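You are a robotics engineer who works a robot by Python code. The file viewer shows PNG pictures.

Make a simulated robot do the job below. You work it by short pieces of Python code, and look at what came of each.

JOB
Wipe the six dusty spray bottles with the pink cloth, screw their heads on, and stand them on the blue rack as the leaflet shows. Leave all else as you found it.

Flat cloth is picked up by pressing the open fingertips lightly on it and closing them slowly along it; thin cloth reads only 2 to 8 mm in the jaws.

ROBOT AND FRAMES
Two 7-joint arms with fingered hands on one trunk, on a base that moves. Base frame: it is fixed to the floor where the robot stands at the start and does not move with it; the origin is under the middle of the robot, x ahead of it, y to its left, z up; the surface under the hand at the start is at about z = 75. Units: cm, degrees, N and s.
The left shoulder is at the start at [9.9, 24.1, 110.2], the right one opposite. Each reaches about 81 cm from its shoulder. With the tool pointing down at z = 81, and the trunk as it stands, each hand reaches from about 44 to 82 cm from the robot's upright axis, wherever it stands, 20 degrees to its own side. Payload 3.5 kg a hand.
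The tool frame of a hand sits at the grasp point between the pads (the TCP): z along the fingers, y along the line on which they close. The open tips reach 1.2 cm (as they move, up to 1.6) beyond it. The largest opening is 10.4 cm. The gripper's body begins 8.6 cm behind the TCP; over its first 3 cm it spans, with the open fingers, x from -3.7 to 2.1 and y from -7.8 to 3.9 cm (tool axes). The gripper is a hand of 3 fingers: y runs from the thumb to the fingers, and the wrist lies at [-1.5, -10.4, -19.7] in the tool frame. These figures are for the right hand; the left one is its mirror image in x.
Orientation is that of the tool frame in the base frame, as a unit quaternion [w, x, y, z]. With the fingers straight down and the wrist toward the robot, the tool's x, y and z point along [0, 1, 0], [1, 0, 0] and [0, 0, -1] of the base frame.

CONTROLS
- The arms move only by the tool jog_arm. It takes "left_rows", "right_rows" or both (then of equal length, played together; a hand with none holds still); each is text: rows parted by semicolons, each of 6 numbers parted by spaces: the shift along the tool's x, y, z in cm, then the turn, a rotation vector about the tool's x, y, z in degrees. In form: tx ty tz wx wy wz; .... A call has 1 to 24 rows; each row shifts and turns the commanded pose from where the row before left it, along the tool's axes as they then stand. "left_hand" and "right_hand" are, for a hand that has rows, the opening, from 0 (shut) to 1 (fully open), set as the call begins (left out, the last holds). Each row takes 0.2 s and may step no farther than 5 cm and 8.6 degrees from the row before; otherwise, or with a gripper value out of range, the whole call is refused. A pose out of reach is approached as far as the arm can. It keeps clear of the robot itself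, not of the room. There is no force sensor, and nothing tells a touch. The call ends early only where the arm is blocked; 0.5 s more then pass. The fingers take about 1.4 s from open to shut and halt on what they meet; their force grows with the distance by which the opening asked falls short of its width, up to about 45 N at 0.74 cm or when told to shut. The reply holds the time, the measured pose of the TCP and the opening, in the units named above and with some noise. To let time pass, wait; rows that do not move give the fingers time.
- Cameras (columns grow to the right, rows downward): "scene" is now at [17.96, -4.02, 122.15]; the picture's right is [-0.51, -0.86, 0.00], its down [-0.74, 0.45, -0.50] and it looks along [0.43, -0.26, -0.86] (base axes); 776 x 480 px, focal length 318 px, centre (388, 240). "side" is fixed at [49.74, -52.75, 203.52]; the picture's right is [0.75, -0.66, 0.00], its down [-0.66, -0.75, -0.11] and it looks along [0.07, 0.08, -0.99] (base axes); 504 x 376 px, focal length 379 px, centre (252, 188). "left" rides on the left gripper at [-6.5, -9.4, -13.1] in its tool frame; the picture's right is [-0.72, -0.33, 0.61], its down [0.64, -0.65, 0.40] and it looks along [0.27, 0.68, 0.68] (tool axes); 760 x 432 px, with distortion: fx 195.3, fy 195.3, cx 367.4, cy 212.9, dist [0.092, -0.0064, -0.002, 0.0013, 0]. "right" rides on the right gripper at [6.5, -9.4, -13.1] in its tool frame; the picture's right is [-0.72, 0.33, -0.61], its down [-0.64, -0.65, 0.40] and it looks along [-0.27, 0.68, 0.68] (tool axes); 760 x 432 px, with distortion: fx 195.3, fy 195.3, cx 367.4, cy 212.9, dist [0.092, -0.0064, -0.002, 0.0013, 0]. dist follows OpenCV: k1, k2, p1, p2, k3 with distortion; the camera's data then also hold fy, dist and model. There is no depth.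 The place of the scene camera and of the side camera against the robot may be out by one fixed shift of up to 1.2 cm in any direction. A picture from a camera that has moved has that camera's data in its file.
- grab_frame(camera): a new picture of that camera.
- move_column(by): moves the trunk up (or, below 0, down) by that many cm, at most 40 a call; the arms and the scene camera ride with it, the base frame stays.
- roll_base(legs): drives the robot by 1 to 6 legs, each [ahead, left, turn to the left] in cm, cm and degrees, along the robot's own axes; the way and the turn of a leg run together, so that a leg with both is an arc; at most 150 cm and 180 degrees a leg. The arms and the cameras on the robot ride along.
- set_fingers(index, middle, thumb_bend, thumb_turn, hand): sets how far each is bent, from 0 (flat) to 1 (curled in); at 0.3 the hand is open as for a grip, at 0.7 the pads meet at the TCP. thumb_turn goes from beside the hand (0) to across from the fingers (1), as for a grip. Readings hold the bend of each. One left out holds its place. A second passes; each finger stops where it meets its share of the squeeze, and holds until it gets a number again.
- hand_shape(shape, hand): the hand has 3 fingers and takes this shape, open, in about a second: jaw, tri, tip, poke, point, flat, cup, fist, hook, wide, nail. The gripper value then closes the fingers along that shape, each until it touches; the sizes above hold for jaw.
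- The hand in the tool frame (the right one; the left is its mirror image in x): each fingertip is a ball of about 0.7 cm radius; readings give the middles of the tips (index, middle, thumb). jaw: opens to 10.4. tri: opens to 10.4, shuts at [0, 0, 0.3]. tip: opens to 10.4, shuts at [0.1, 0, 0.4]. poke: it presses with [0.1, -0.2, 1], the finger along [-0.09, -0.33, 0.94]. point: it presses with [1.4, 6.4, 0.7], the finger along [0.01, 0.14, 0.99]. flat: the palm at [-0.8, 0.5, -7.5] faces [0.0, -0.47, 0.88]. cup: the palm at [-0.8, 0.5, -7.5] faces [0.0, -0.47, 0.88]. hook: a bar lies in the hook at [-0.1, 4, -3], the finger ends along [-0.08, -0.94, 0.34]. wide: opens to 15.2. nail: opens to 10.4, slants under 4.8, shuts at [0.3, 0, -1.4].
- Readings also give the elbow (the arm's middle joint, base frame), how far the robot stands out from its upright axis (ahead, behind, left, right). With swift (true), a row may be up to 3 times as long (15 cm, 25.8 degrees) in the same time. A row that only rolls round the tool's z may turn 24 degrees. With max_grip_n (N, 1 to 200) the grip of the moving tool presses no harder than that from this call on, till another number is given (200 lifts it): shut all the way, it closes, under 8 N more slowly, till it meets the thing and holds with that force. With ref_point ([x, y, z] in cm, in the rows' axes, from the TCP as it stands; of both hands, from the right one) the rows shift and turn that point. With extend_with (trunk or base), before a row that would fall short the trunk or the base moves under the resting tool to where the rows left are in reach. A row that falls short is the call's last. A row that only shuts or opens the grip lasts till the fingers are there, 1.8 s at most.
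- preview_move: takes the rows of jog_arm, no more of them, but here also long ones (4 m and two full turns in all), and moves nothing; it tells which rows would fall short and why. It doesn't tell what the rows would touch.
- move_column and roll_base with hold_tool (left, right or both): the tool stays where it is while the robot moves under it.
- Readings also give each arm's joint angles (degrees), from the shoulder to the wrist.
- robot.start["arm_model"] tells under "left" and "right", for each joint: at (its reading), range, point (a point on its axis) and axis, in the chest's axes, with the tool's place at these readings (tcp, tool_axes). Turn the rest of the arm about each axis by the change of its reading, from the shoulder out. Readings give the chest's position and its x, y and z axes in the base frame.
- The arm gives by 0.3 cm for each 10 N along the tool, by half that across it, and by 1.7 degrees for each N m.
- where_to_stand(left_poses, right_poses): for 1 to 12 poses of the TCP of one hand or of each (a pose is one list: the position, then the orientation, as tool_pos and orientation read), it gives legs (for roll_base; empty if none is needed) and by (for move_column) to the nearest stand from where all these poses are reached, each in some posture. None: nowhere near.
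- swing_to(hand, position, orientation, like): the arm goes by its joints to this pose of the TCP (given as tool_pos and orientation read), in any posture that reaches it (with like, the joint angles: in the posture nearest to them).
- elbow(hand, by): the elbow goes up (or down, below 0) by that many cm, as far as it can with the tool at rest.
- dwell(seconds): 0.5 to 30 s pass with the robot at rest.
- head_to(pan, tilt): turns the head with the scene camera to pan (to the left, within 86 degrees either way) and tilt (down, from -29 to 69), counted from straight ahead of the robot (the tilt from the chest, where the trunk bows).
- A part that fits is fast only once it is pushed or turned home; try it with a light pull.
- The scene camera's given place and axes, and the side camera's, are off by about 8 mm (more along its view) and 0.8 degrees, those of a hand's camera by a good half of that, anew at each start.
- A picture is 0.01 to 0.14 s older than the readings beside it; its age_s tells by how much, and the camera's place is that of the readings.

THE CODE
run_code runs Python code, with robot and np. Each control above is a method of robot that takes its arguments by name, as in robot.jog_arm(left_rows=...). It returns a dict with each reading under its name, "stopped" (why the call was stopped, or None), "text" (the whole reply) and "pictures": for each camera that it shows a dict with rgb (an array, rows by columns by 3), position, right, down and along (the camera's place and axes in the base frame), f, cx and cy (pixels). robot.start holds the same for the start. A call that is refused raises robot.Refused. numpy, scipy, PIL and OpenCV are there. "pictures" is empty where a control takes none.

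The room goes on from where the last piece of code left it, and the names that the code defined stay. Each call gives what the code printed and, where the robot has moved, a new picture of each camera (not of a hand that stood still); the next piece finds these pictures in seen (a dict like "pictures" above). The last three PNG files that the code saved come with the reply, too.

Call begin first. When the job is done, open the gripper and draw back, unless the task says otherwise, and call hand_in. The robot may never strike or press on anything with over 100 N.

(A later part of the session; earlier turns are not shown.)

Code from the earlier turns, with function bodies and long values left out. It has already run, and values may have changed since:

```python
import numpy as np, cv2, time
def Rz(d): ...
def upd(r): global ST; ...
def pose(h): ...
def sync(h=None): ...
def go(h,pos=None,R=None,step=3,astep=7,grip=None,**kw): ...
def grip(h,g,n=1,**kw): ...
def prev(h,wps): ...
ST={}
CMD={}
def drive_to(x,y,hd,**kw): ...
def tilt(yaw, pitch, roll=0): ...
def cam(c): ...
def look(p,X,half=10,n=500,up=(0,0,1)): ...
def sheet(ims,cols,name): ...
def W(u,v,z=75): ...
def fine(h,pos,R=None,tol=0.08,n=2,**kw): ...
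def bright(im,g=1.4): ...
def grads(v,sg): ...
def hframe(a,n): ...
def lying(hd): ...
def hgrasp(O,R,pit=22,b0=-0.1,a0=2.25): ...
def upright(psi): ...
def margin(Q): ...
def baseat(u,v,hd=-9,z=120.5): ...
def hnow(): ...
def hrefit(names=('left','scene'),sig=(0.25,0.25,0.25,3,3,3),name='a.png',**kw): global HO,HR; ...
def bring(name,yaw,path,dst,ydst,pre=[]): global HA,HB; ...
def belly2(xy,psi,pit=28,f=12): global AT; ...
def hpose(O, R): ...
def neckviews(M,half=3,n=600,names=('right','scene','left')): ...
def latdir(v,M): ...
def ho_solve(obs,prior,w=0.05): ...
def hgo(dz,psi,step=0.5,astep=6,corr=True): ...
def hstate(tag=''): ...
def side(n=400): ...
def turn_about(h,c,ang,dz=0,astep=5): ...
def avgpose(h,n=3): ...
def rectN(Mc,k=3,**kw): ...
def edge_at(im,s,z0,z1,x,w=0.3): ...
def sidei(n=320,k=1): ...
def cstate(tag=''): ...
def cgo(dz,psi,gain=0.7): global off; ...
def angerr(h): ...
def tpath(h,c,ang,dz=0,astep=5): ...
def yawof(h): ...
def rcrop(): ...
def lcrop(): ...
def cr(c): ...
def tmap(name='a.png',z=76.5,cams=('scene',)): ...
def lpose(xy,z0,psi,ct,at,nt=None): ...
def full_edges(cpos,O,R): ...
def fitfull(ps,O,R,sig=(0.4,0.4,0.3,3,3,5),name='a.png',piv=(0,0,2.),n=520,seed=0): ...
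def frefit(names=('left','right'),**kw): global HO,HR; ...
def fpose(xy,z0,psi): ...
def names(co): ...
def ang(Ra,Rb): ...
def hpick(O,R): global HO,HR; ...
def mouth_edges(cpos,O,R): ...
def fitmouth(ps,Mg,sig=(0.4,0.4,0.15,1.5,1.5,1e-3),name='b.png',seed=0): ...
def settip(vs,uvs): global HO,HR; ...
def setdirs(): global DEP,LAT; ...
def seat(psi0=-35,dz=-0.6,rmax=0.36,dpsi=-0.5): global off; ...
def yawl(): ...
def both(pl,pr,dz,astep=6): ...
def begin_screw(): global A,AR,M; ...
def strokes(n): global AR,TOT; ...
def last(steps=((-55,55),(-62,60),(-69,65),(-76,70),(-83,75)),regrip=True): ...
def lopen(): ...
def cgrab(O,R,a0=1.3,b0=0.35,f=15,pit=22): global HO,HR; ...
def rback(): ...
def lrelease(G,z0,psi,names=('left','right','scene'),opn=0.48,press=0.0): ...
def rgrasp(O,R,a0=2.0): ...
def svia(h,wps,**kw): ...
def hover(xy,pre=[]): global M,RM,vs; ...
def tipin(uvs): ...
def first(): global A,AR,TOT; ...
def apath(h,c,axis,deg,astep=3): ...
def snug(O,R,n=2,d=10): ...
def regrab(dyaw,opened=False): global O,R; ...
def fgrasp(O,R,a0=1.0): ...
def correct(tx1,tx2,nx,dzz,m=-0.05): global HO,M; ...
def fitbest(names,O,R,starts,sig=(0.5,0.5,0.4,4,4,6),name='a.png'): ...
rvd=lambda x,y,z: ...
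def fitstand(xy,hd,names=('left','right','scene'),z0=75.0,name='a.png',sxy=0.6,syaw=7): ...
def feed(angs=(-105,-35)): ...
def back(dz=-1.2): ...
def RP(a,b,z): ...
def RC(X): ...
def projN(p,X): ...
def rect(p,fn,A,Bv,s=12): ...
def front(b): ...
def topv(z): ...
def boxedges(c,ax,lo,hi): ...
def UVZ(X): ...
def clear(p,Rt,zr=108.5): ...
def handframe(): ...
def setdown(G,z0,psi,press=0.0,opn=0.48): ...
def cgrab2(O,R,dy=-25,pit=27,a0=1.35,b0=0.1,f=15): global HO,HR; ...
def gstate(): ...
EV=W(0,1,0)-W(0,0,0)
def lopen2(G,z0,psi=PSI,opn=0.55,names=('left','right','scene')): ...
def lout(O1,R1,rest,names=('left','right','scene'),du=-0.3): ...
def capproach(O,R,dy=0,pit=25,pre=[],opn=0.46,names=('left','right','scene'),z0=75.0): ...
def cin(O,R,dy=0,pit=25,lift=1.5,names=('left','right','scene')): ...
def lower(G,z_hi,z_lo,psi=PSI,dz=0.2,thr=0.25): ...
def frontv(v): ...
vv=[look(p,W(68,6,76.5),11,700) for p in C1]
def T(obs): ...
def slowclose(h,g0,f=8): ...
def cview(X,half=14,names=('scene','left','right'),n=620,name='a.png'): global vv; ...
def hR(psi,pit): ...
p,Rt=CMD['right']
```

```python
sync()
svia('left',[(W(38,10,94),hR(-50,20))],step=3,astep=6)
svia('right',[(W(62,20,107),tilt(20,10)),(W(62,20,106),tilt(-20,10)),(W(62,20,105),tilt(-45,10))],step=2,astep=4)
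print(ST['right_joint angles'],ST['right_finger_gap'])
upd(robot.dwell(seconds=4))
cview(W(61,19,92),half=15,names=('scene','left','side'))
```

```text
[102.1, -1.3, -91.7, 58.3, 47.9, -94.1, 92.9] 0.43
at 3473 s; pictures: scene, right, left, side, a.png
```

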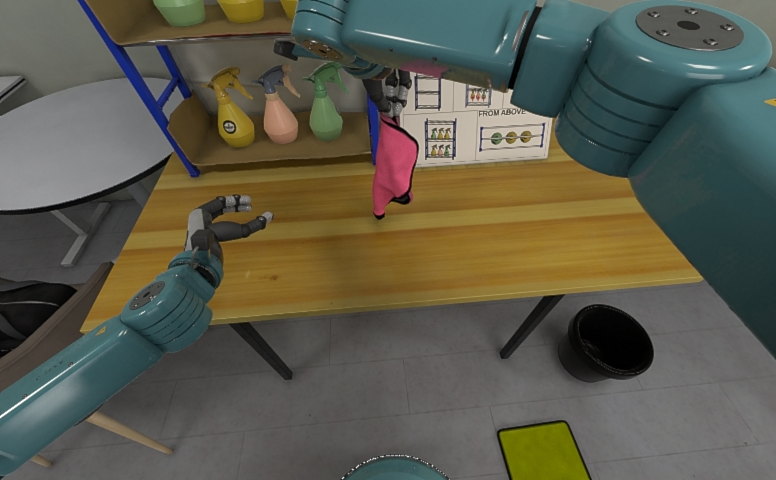

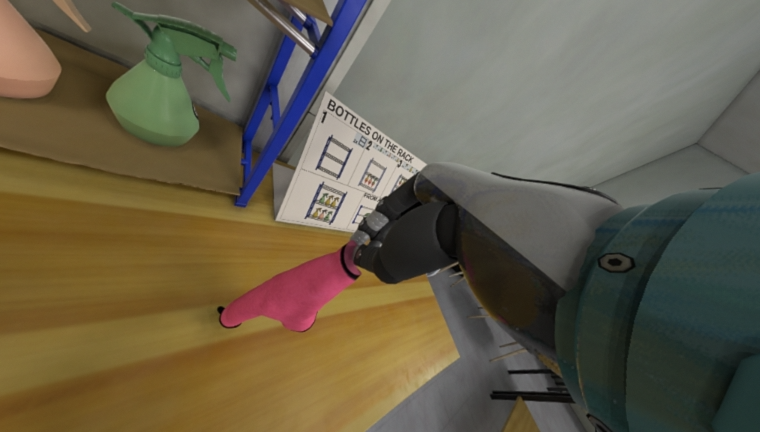

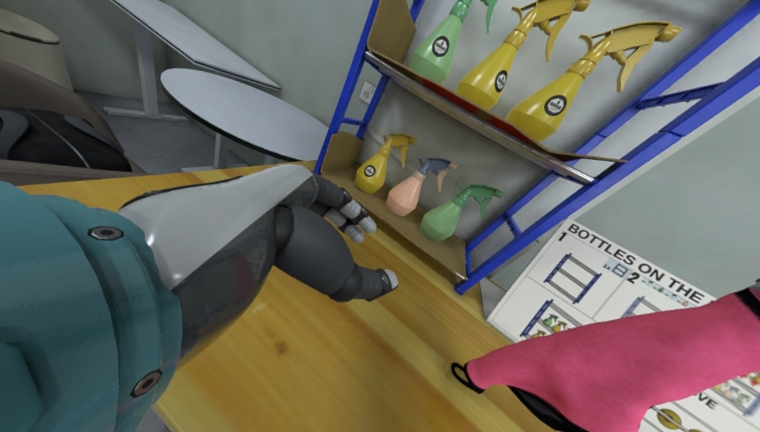

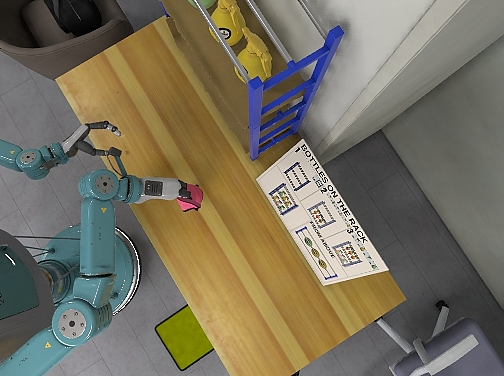

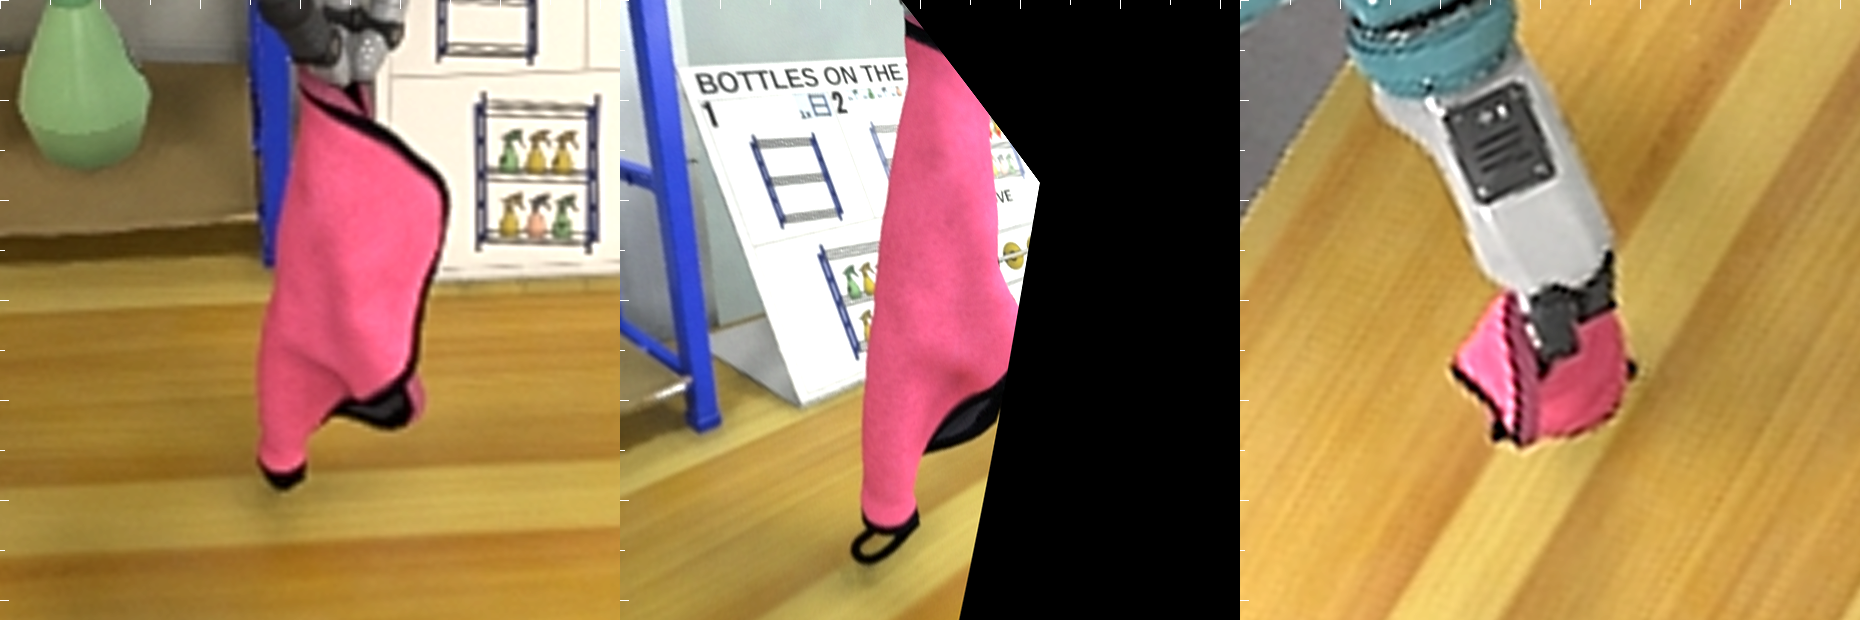

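```python
T([(0,446,200),(2,280,445)])
T([(0,385,392),(2,215,368)])
T([(0,400,425),(2,395,368)])
T([(0,412,405),(2,262,432)])
T([(0,283,472),(1,270,522)])
print(UVZ(pose('right')[0]),ST['right_finger_gap'])
sync('left')
svia('left',[(W(46,9,94),hR(-62,15))],step=3,astep=6)
cview(W(62,19,92),half=15,names=('scene','left','right'))
```

```text
[67.79 21.64 96.3 ] [0.07 0.07]
[64.94 16.29 88.72] [0.47 0.47]
[62.87 22.33 81.87] [3.45 3.45]
[66.41 19.48 84.7 ] [0.01 0.01]
[59.58 20.55 79.16] [0.21 0.21]
[[ 61.99  20.02 105.15]] 0.43
at 3474 s; pictures: scene, left, side, a.png
```

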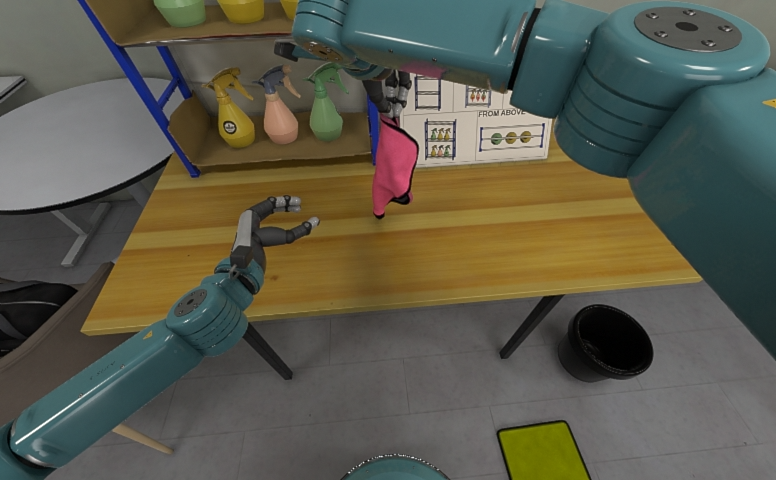

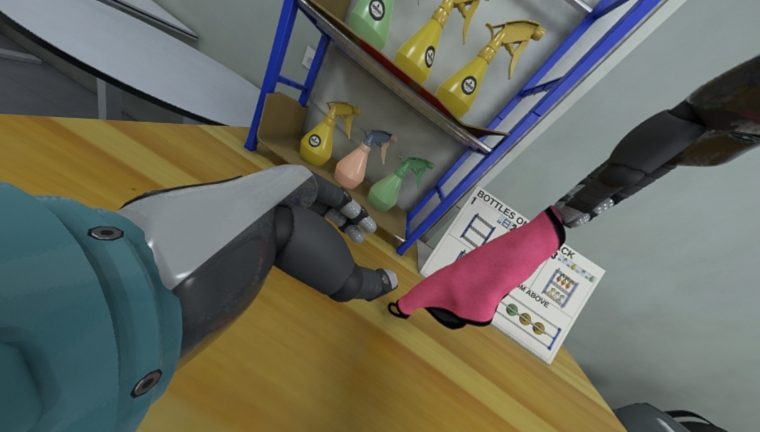

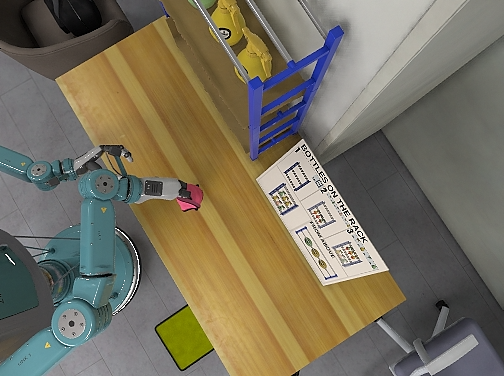

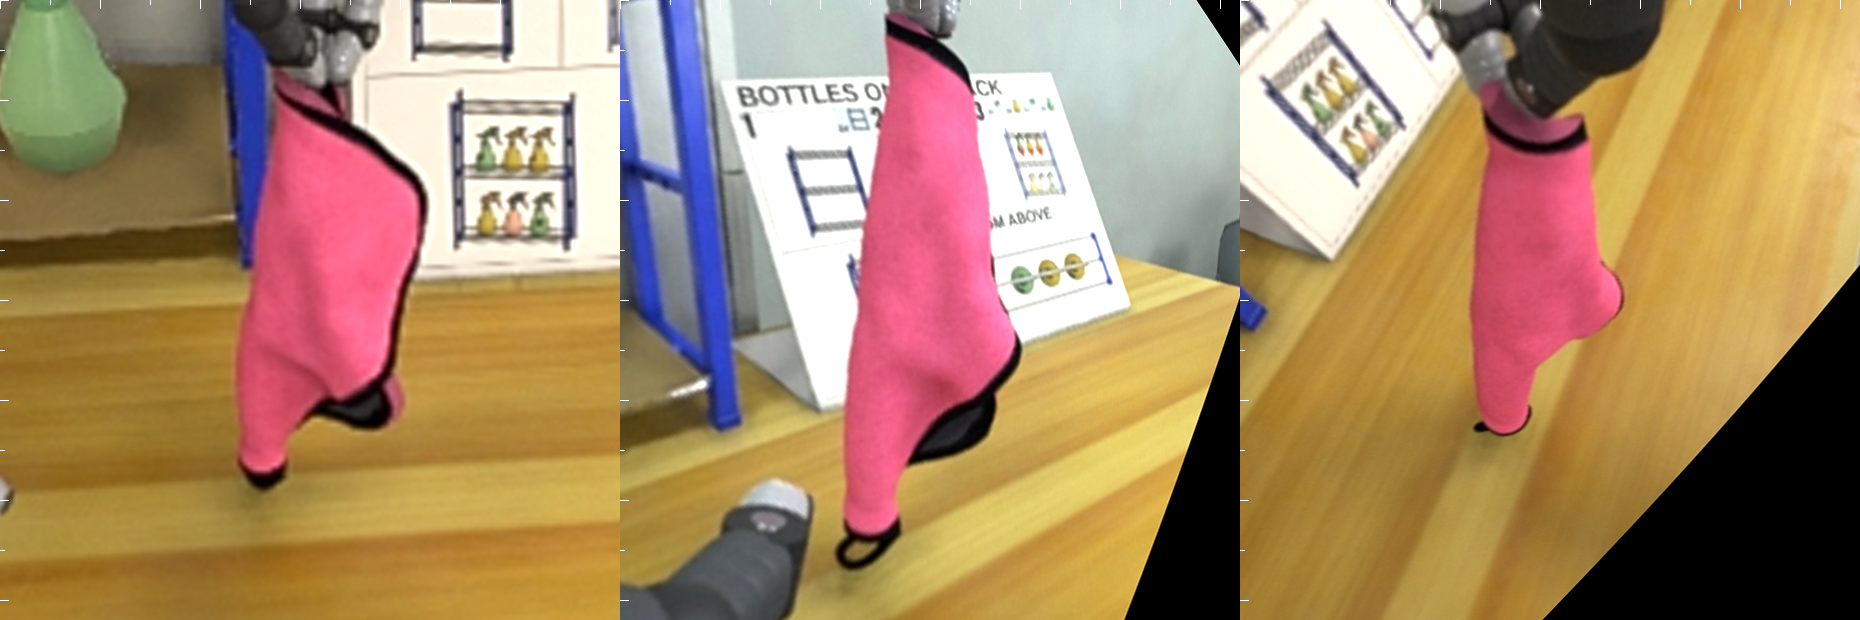

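```python
sync()
svia('left',[(W(42,4,95),hR(-50,18))],step=3,astep=6)
x=W(57,-37); drive_to(x[0],x[1],-8.9,hold_tool='right')
svia('right',[(W(62,21,106),tilt(-68,10))],step=1,astep=3)
svia('left',[(W(54,8,91),hR(-45,15))],step=3,astep=6,grip=0.42)
print(ST['right_joint angles'],ST['right_finger_gap'],ST['left_joint angles'],ST['left_elbow'])
upd(robot.dwell(seconds=4))
cview(W(62,18,90),half=9,names=('scene','left','right','side'),n=480)
```

```text
base [-14.32, -18.54, -9.2] None
[106.9, -4.6, -97.7, 63.0, 62.0, -112.7, 118.3] 0.43 [12.4, 16.3, -60.2, 116.2, -59.0, -70.3, 150.9] [1.3, 9.61, 90.74]
at 3486 s; pictures: scene, right, left, side, a.png
```

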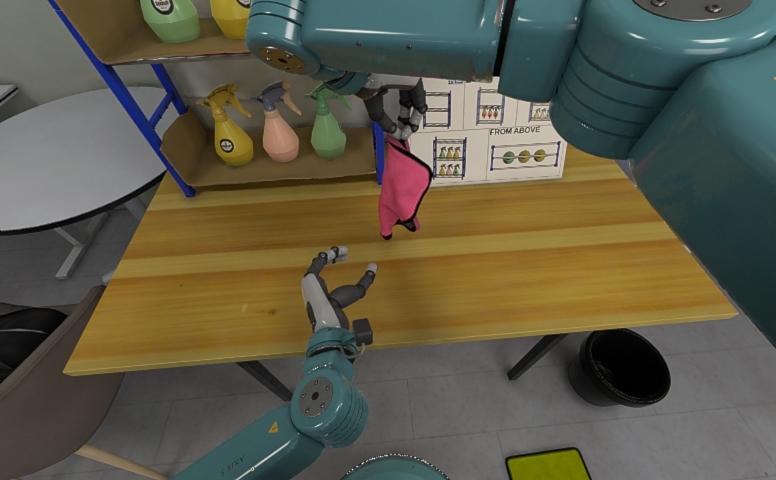

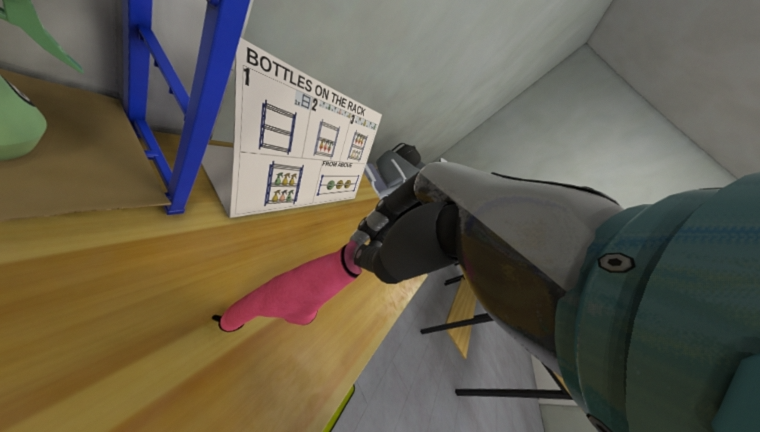

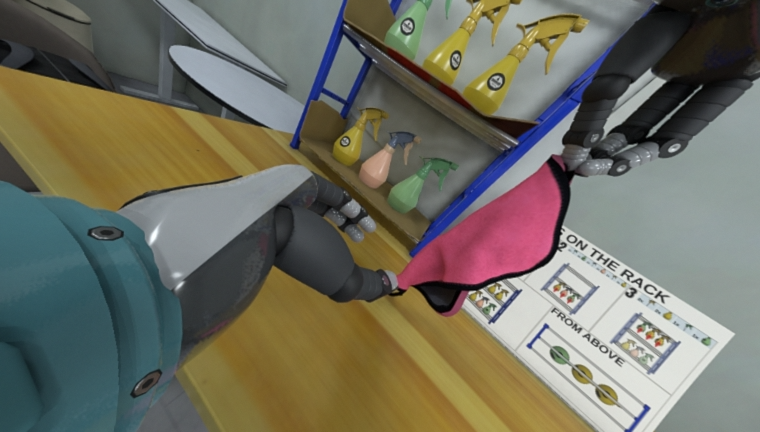

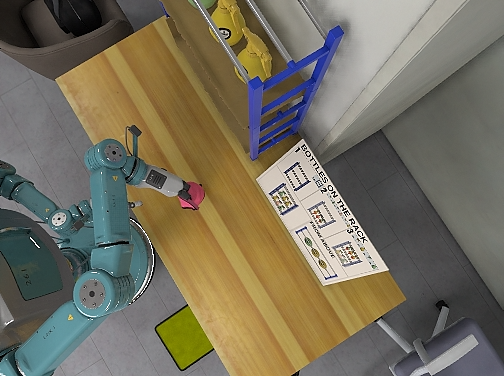

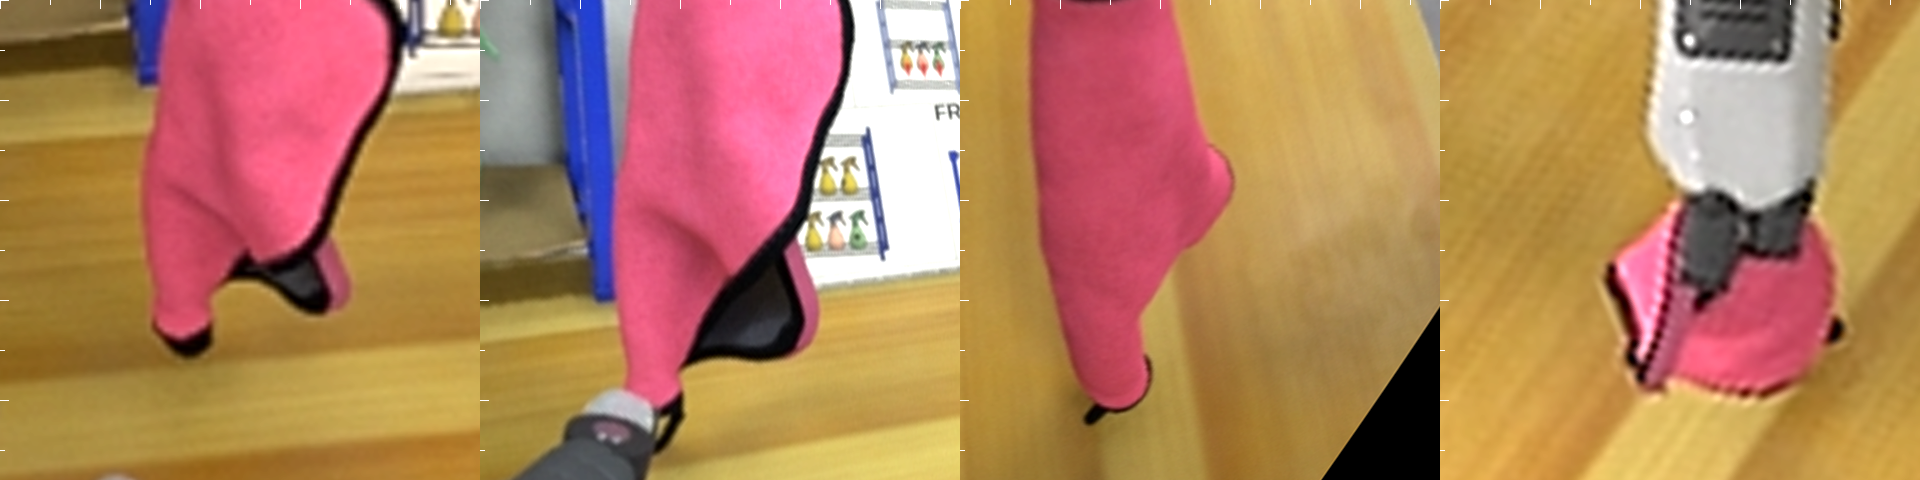

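```python
N_=T([(0,315,243),(1,315,222),(2,273,180),(3,170,275)])
K_=T([(0,402,35),(1,373,35),(3,205,385)])
L_=T([(0,250,262),(1,255,278),(2,228,248)])
```

```text
[64.45 16.63 90.81] [0.21 0.17 0.54 0.28]
[68.12 20.79 96.98] [0.07 0.08 0.08]
[62.57 18.38 88.2 ] [0.14 0.14 0.02]
at 3486 s; pictures: none, as the robot has not moved
```

```python
sync()
svia('left',[(W(42,4,95),hR(-50,18)),(W(30,10,100),hR(-50,22))],step=3,astep=6)
x=W(60,-40); drive_to(x[0],x[1],-8.9,hold_tool='right')
svia('right',[(W(64,8,106),tilt(-60,10))],step=1.0,astep=3)
print(ST['right_joint angles'],ST['right_finger_gap'])
upd(robot.dwell(seconds=2))
pth=[(W(64,8,103),tilt(-60,10)),(W(65.5,10.5,99),tilt(-60,10)),(W(70,18.5,90),tilt(-55,10)),(W(73.5,25,82),tilt(-45,10)),(W(75,28,78),tilt(-35,10))]
svia('right',pth,step=1.0,astep=3)
print(ST['right_joint angles'],ST['right_finger_gap'])
def ctop(names=('scene','side','right'),z=76,U=(50,92),Vv=(-6,36),name='b.png'):
    sheet([rect(cam(c),topv(z),U,Vv,15) for c in names],len(names),name)
ctop(); cview(W(70,16,77),half=15,names=('scene','right','side'))
```

```text
base [-16.78, -21.26, -9.0] None
[117.7, 1.1, -103.3, 96.5, 79.6, -112.8, 139.3] 0.43
[81.8, 5.8, -119.0, 47.7, 41.3, -53.9, 103.6] 0.43
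at 3506 s; pictures: scene, right, left, side, b.png, a.png
```

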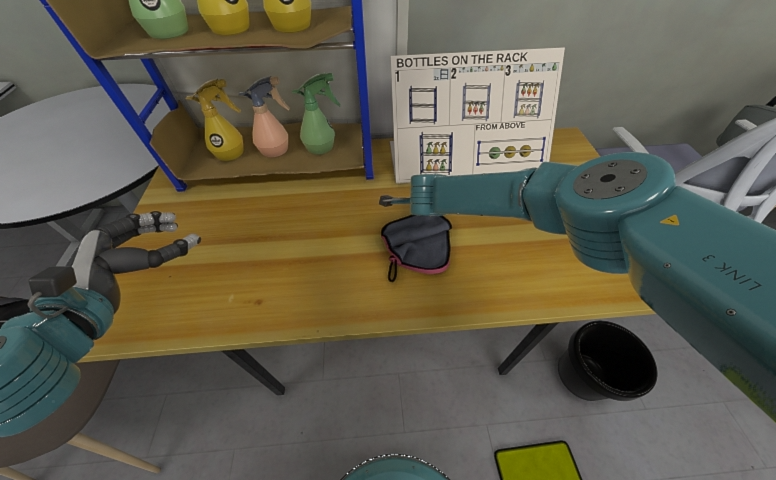

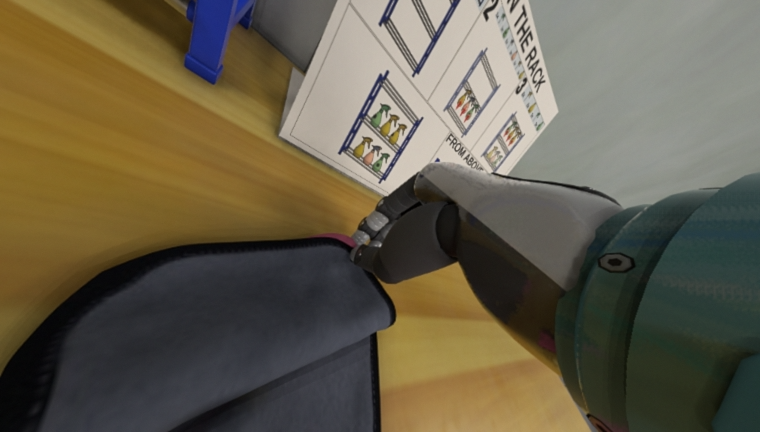

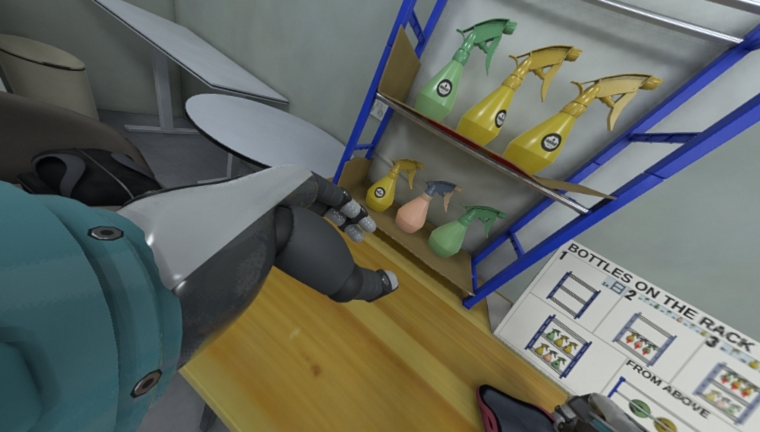

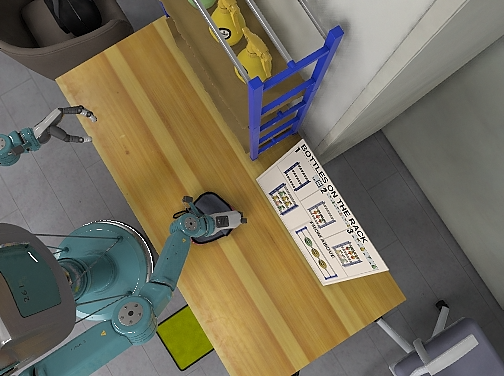

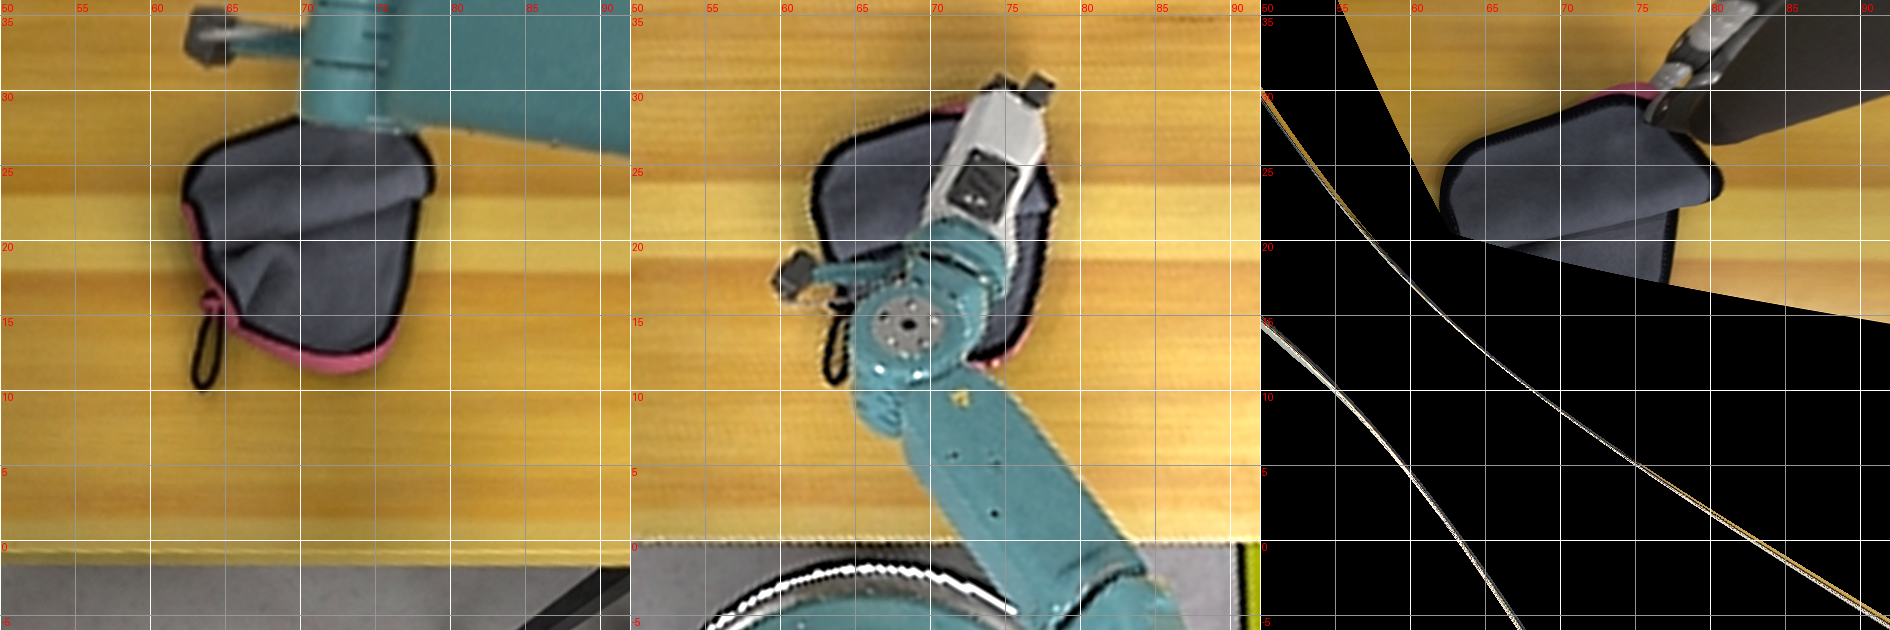

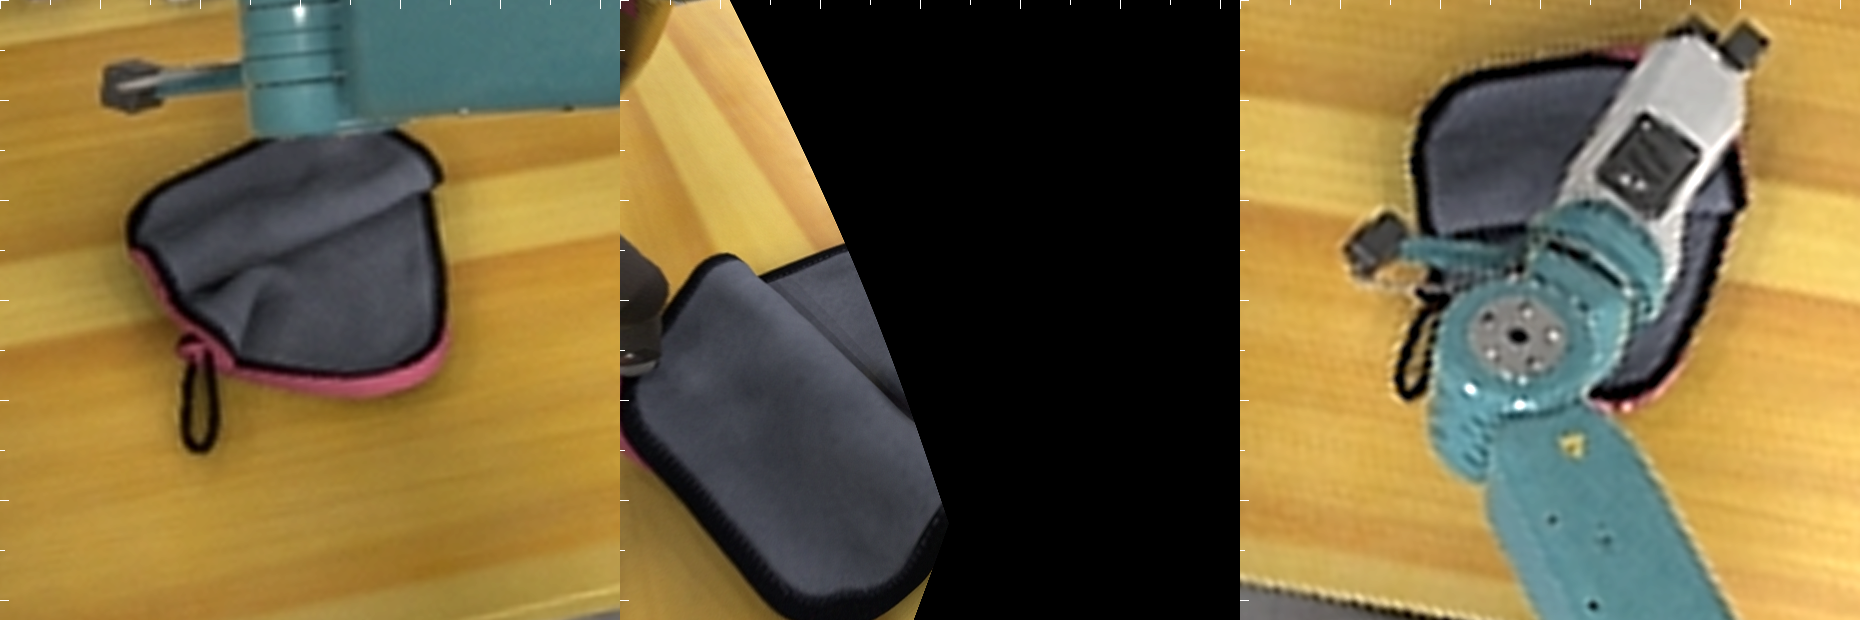

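```python
svia('right',[(W(76,30,80),tilt(-25,10)),(W(79.5,34.5,79),tilt(-15,10))],step=0.7,astep=3)
print(ST['right_joint angles'],ST['right_finger_gap'])
ctop(U=(52,94),Vv=(-2,40))
```

```text
right hand would fall short: row 2 (row 2: the arm is stretched; short by 0.5 cm and 1.0 degrees; the last pose is in reach with the trunk moved by -10.0 cm; with extend_with the robot looks for a place from which the rows are in reach)
right fingertips at the last pose, as now bent (base frame): [[54.2, -51.8, 78.9], [53.4, -53.3, 79.0], [53.0, -52.1, 78.9]]
Traceback (most recent call last):
  File "code363", line 1, in <module>
    svia('right',[(W(76,30,80),tilt(-25,10)),(W(79.5,34.5,79),tilt(-15,10))],step=0.7,astep=3)
    ~~~~^^^^^^^^^^^^^^^^^^^^^^^^^^^^^^^^^^^^^^^^^^^^^^^^^^^^^^^^^^^^^^^^^^^^^^^^^^^^^^^^^^^^^^
  File "code241", line 3, in svia
    if 'every row is in reach' not in t: print(t); raise Halt('preview')
                                                   ^^^^^^^^^^^^^^^^^^^^^
Halt: preview
at 3506 s; pictures: scene, side
```

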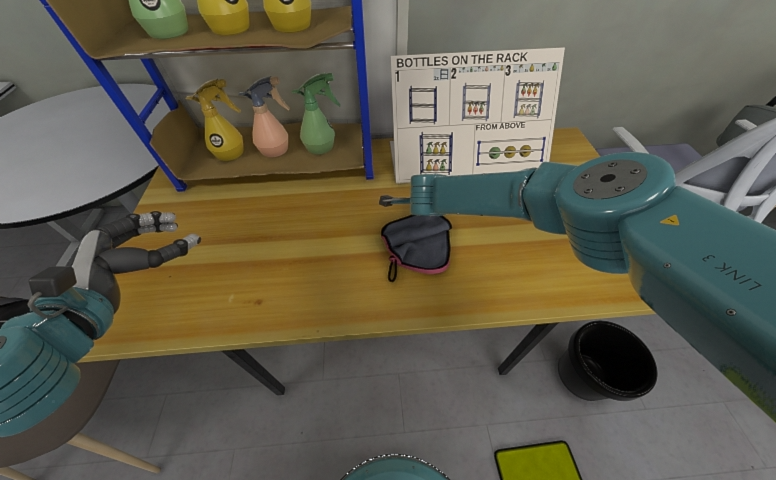

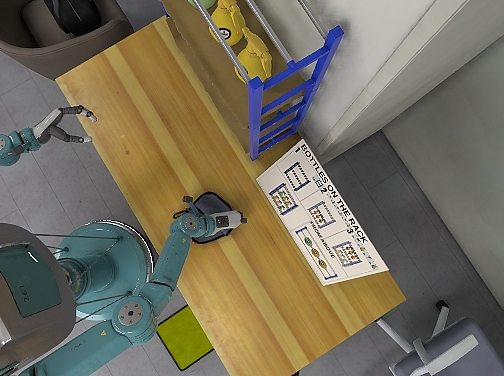

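```python
svia('right',[(W(76,30,80),tilt(-25,15)),(W(79.5,34.5,79),tilt(-15,22))],step=0.7,astep=3)
print(ST['right_joint angles'],ST['right_finger_gap'])
ctop(U=(52,94),Vv=(-2,40))
```

```text
[77.1, 10.1, -117.6, 34.6, 16.5, -26.1, 105.0] 0.44
at 3509 s; pictures: scene, right, side, b.png
```

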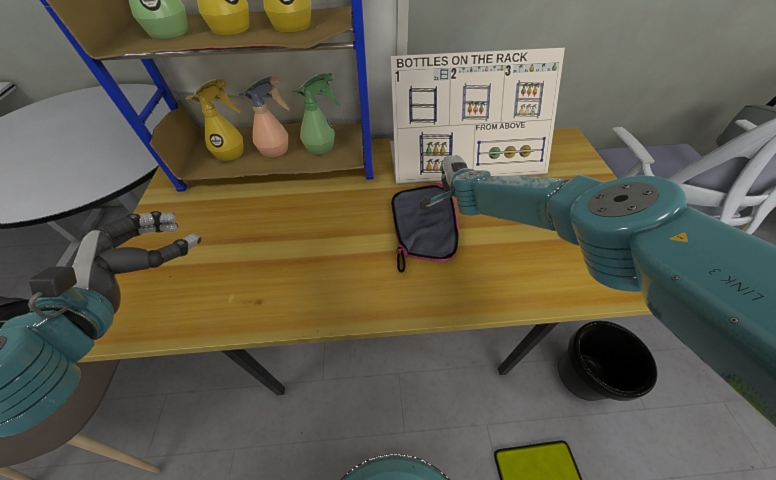

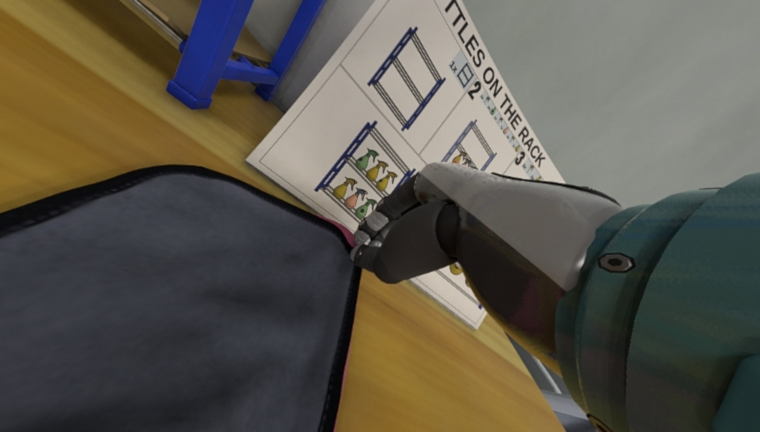

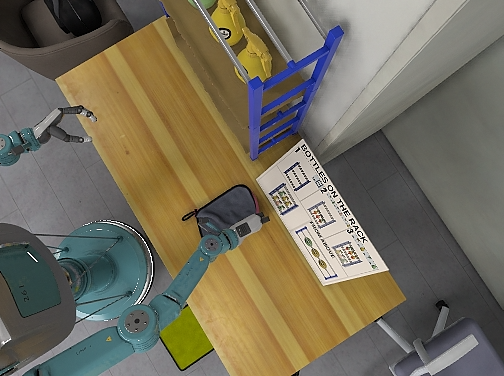

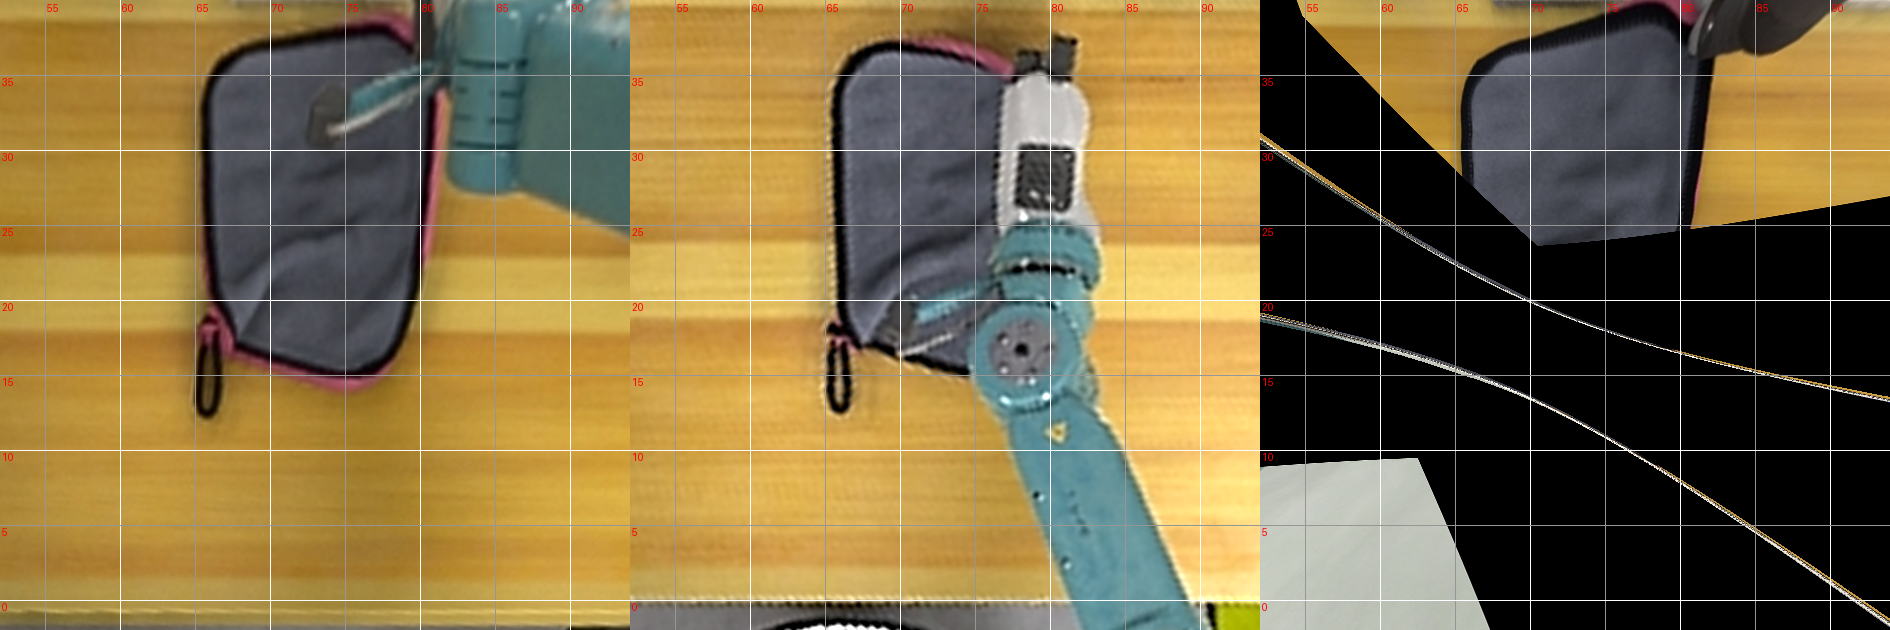

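```python
go('right',W(79.8,34.3,77.2),step=0.6)
grip('right',0.26)
go('right',W(81.5,34.0,79.5),step=0.6)
svia('right',[(W(82,31,85),tilt(-15,22)),(W(74,9,86),tilt(-5,10))],step=2.5,astep=5)
print(ST['right_joint angles'],ST['right_finger_gap'])
ctop(U=(52,94),Vv=(-2,40)); cview(W(69,17,76),half=8,names=('scene','right','side'))
```

```text
[93.9, 37.8, -122.2, 120.6, 16.6, -68.6, 107.7] 2.66
at 3518 s; pictures: scene, right, side, b.png, a.png
```

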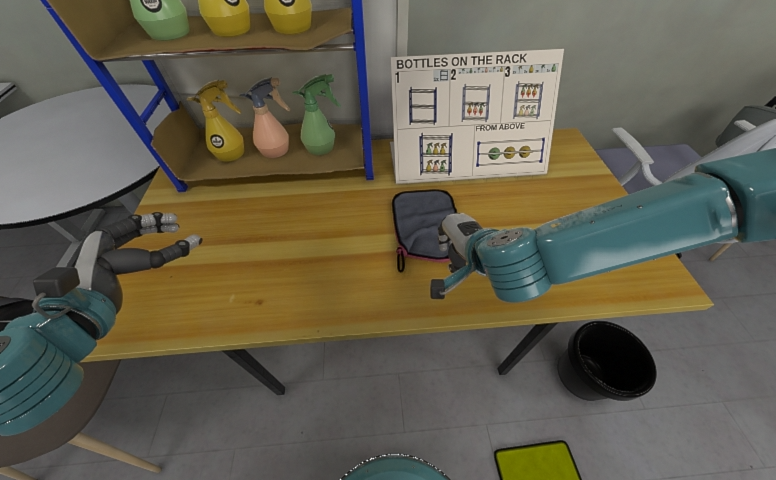

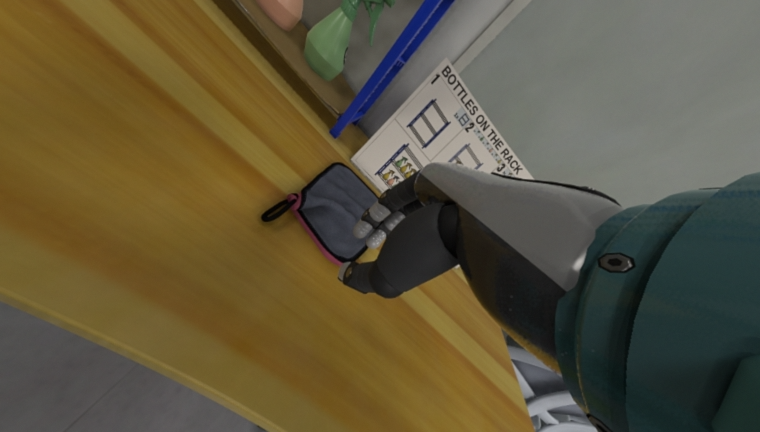

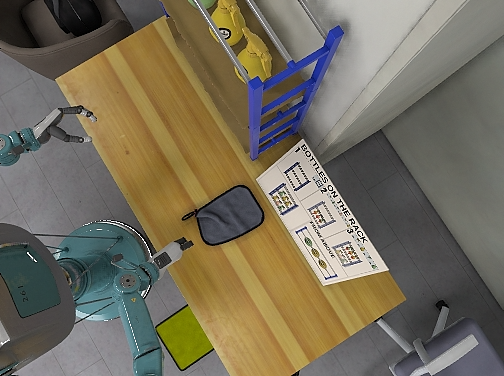

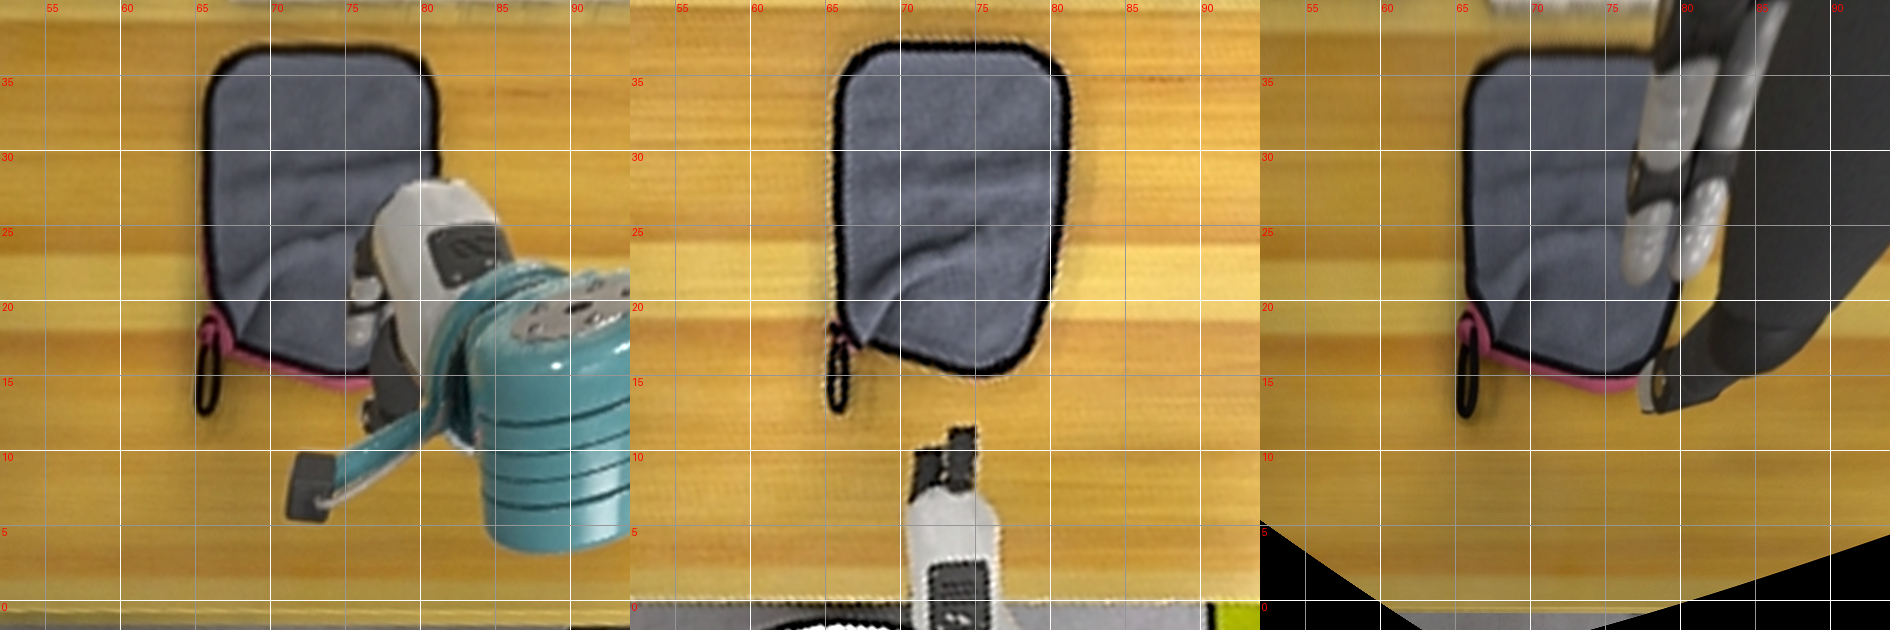

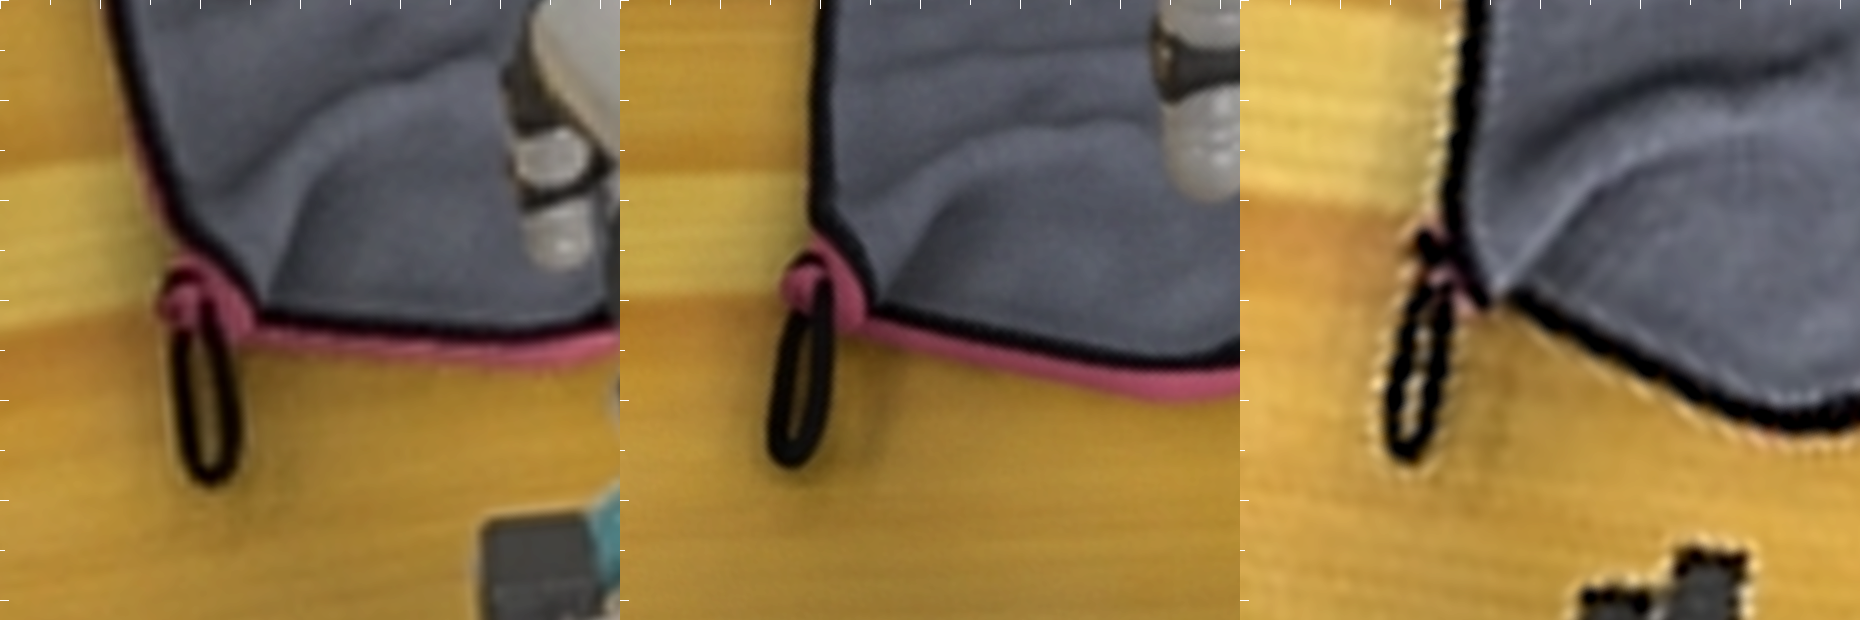

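```python
Rp=tilt(-14,8); P0=W(71.8,16.6,76.35)
sync('right')
svia('right',[(P0+[0,0,4],Rp)],step=2.5,astep=6,grip=0.36)
fine('right',P0,Rp,step=1.0,tol=0.15,n=1)
a=cam('right')
slowclose('right',0.36,f=10)
b=cam('right')
svia('right',[(P0+[0,0,2]-0.5*EV,Rp),(W(71,13,84),Rp)],step=0.8); print(ST['right_finger_gap'])
sheet([bright(look(p,W(70,16,78),10,600)['rgb'],1.4) for p in (a,b,cam('right'))],3,'a.png')
ctop(U=(52,94),Vv=(-2,40))
```

```text
gap 0.93 [[0.62, 0.83, 0.34], [-1.19, 1.09, 0.29], [0.08, -0.42, 0.02]]
0.01
at 3529 s; pictures: scene, right, side, a.png, b.png
```

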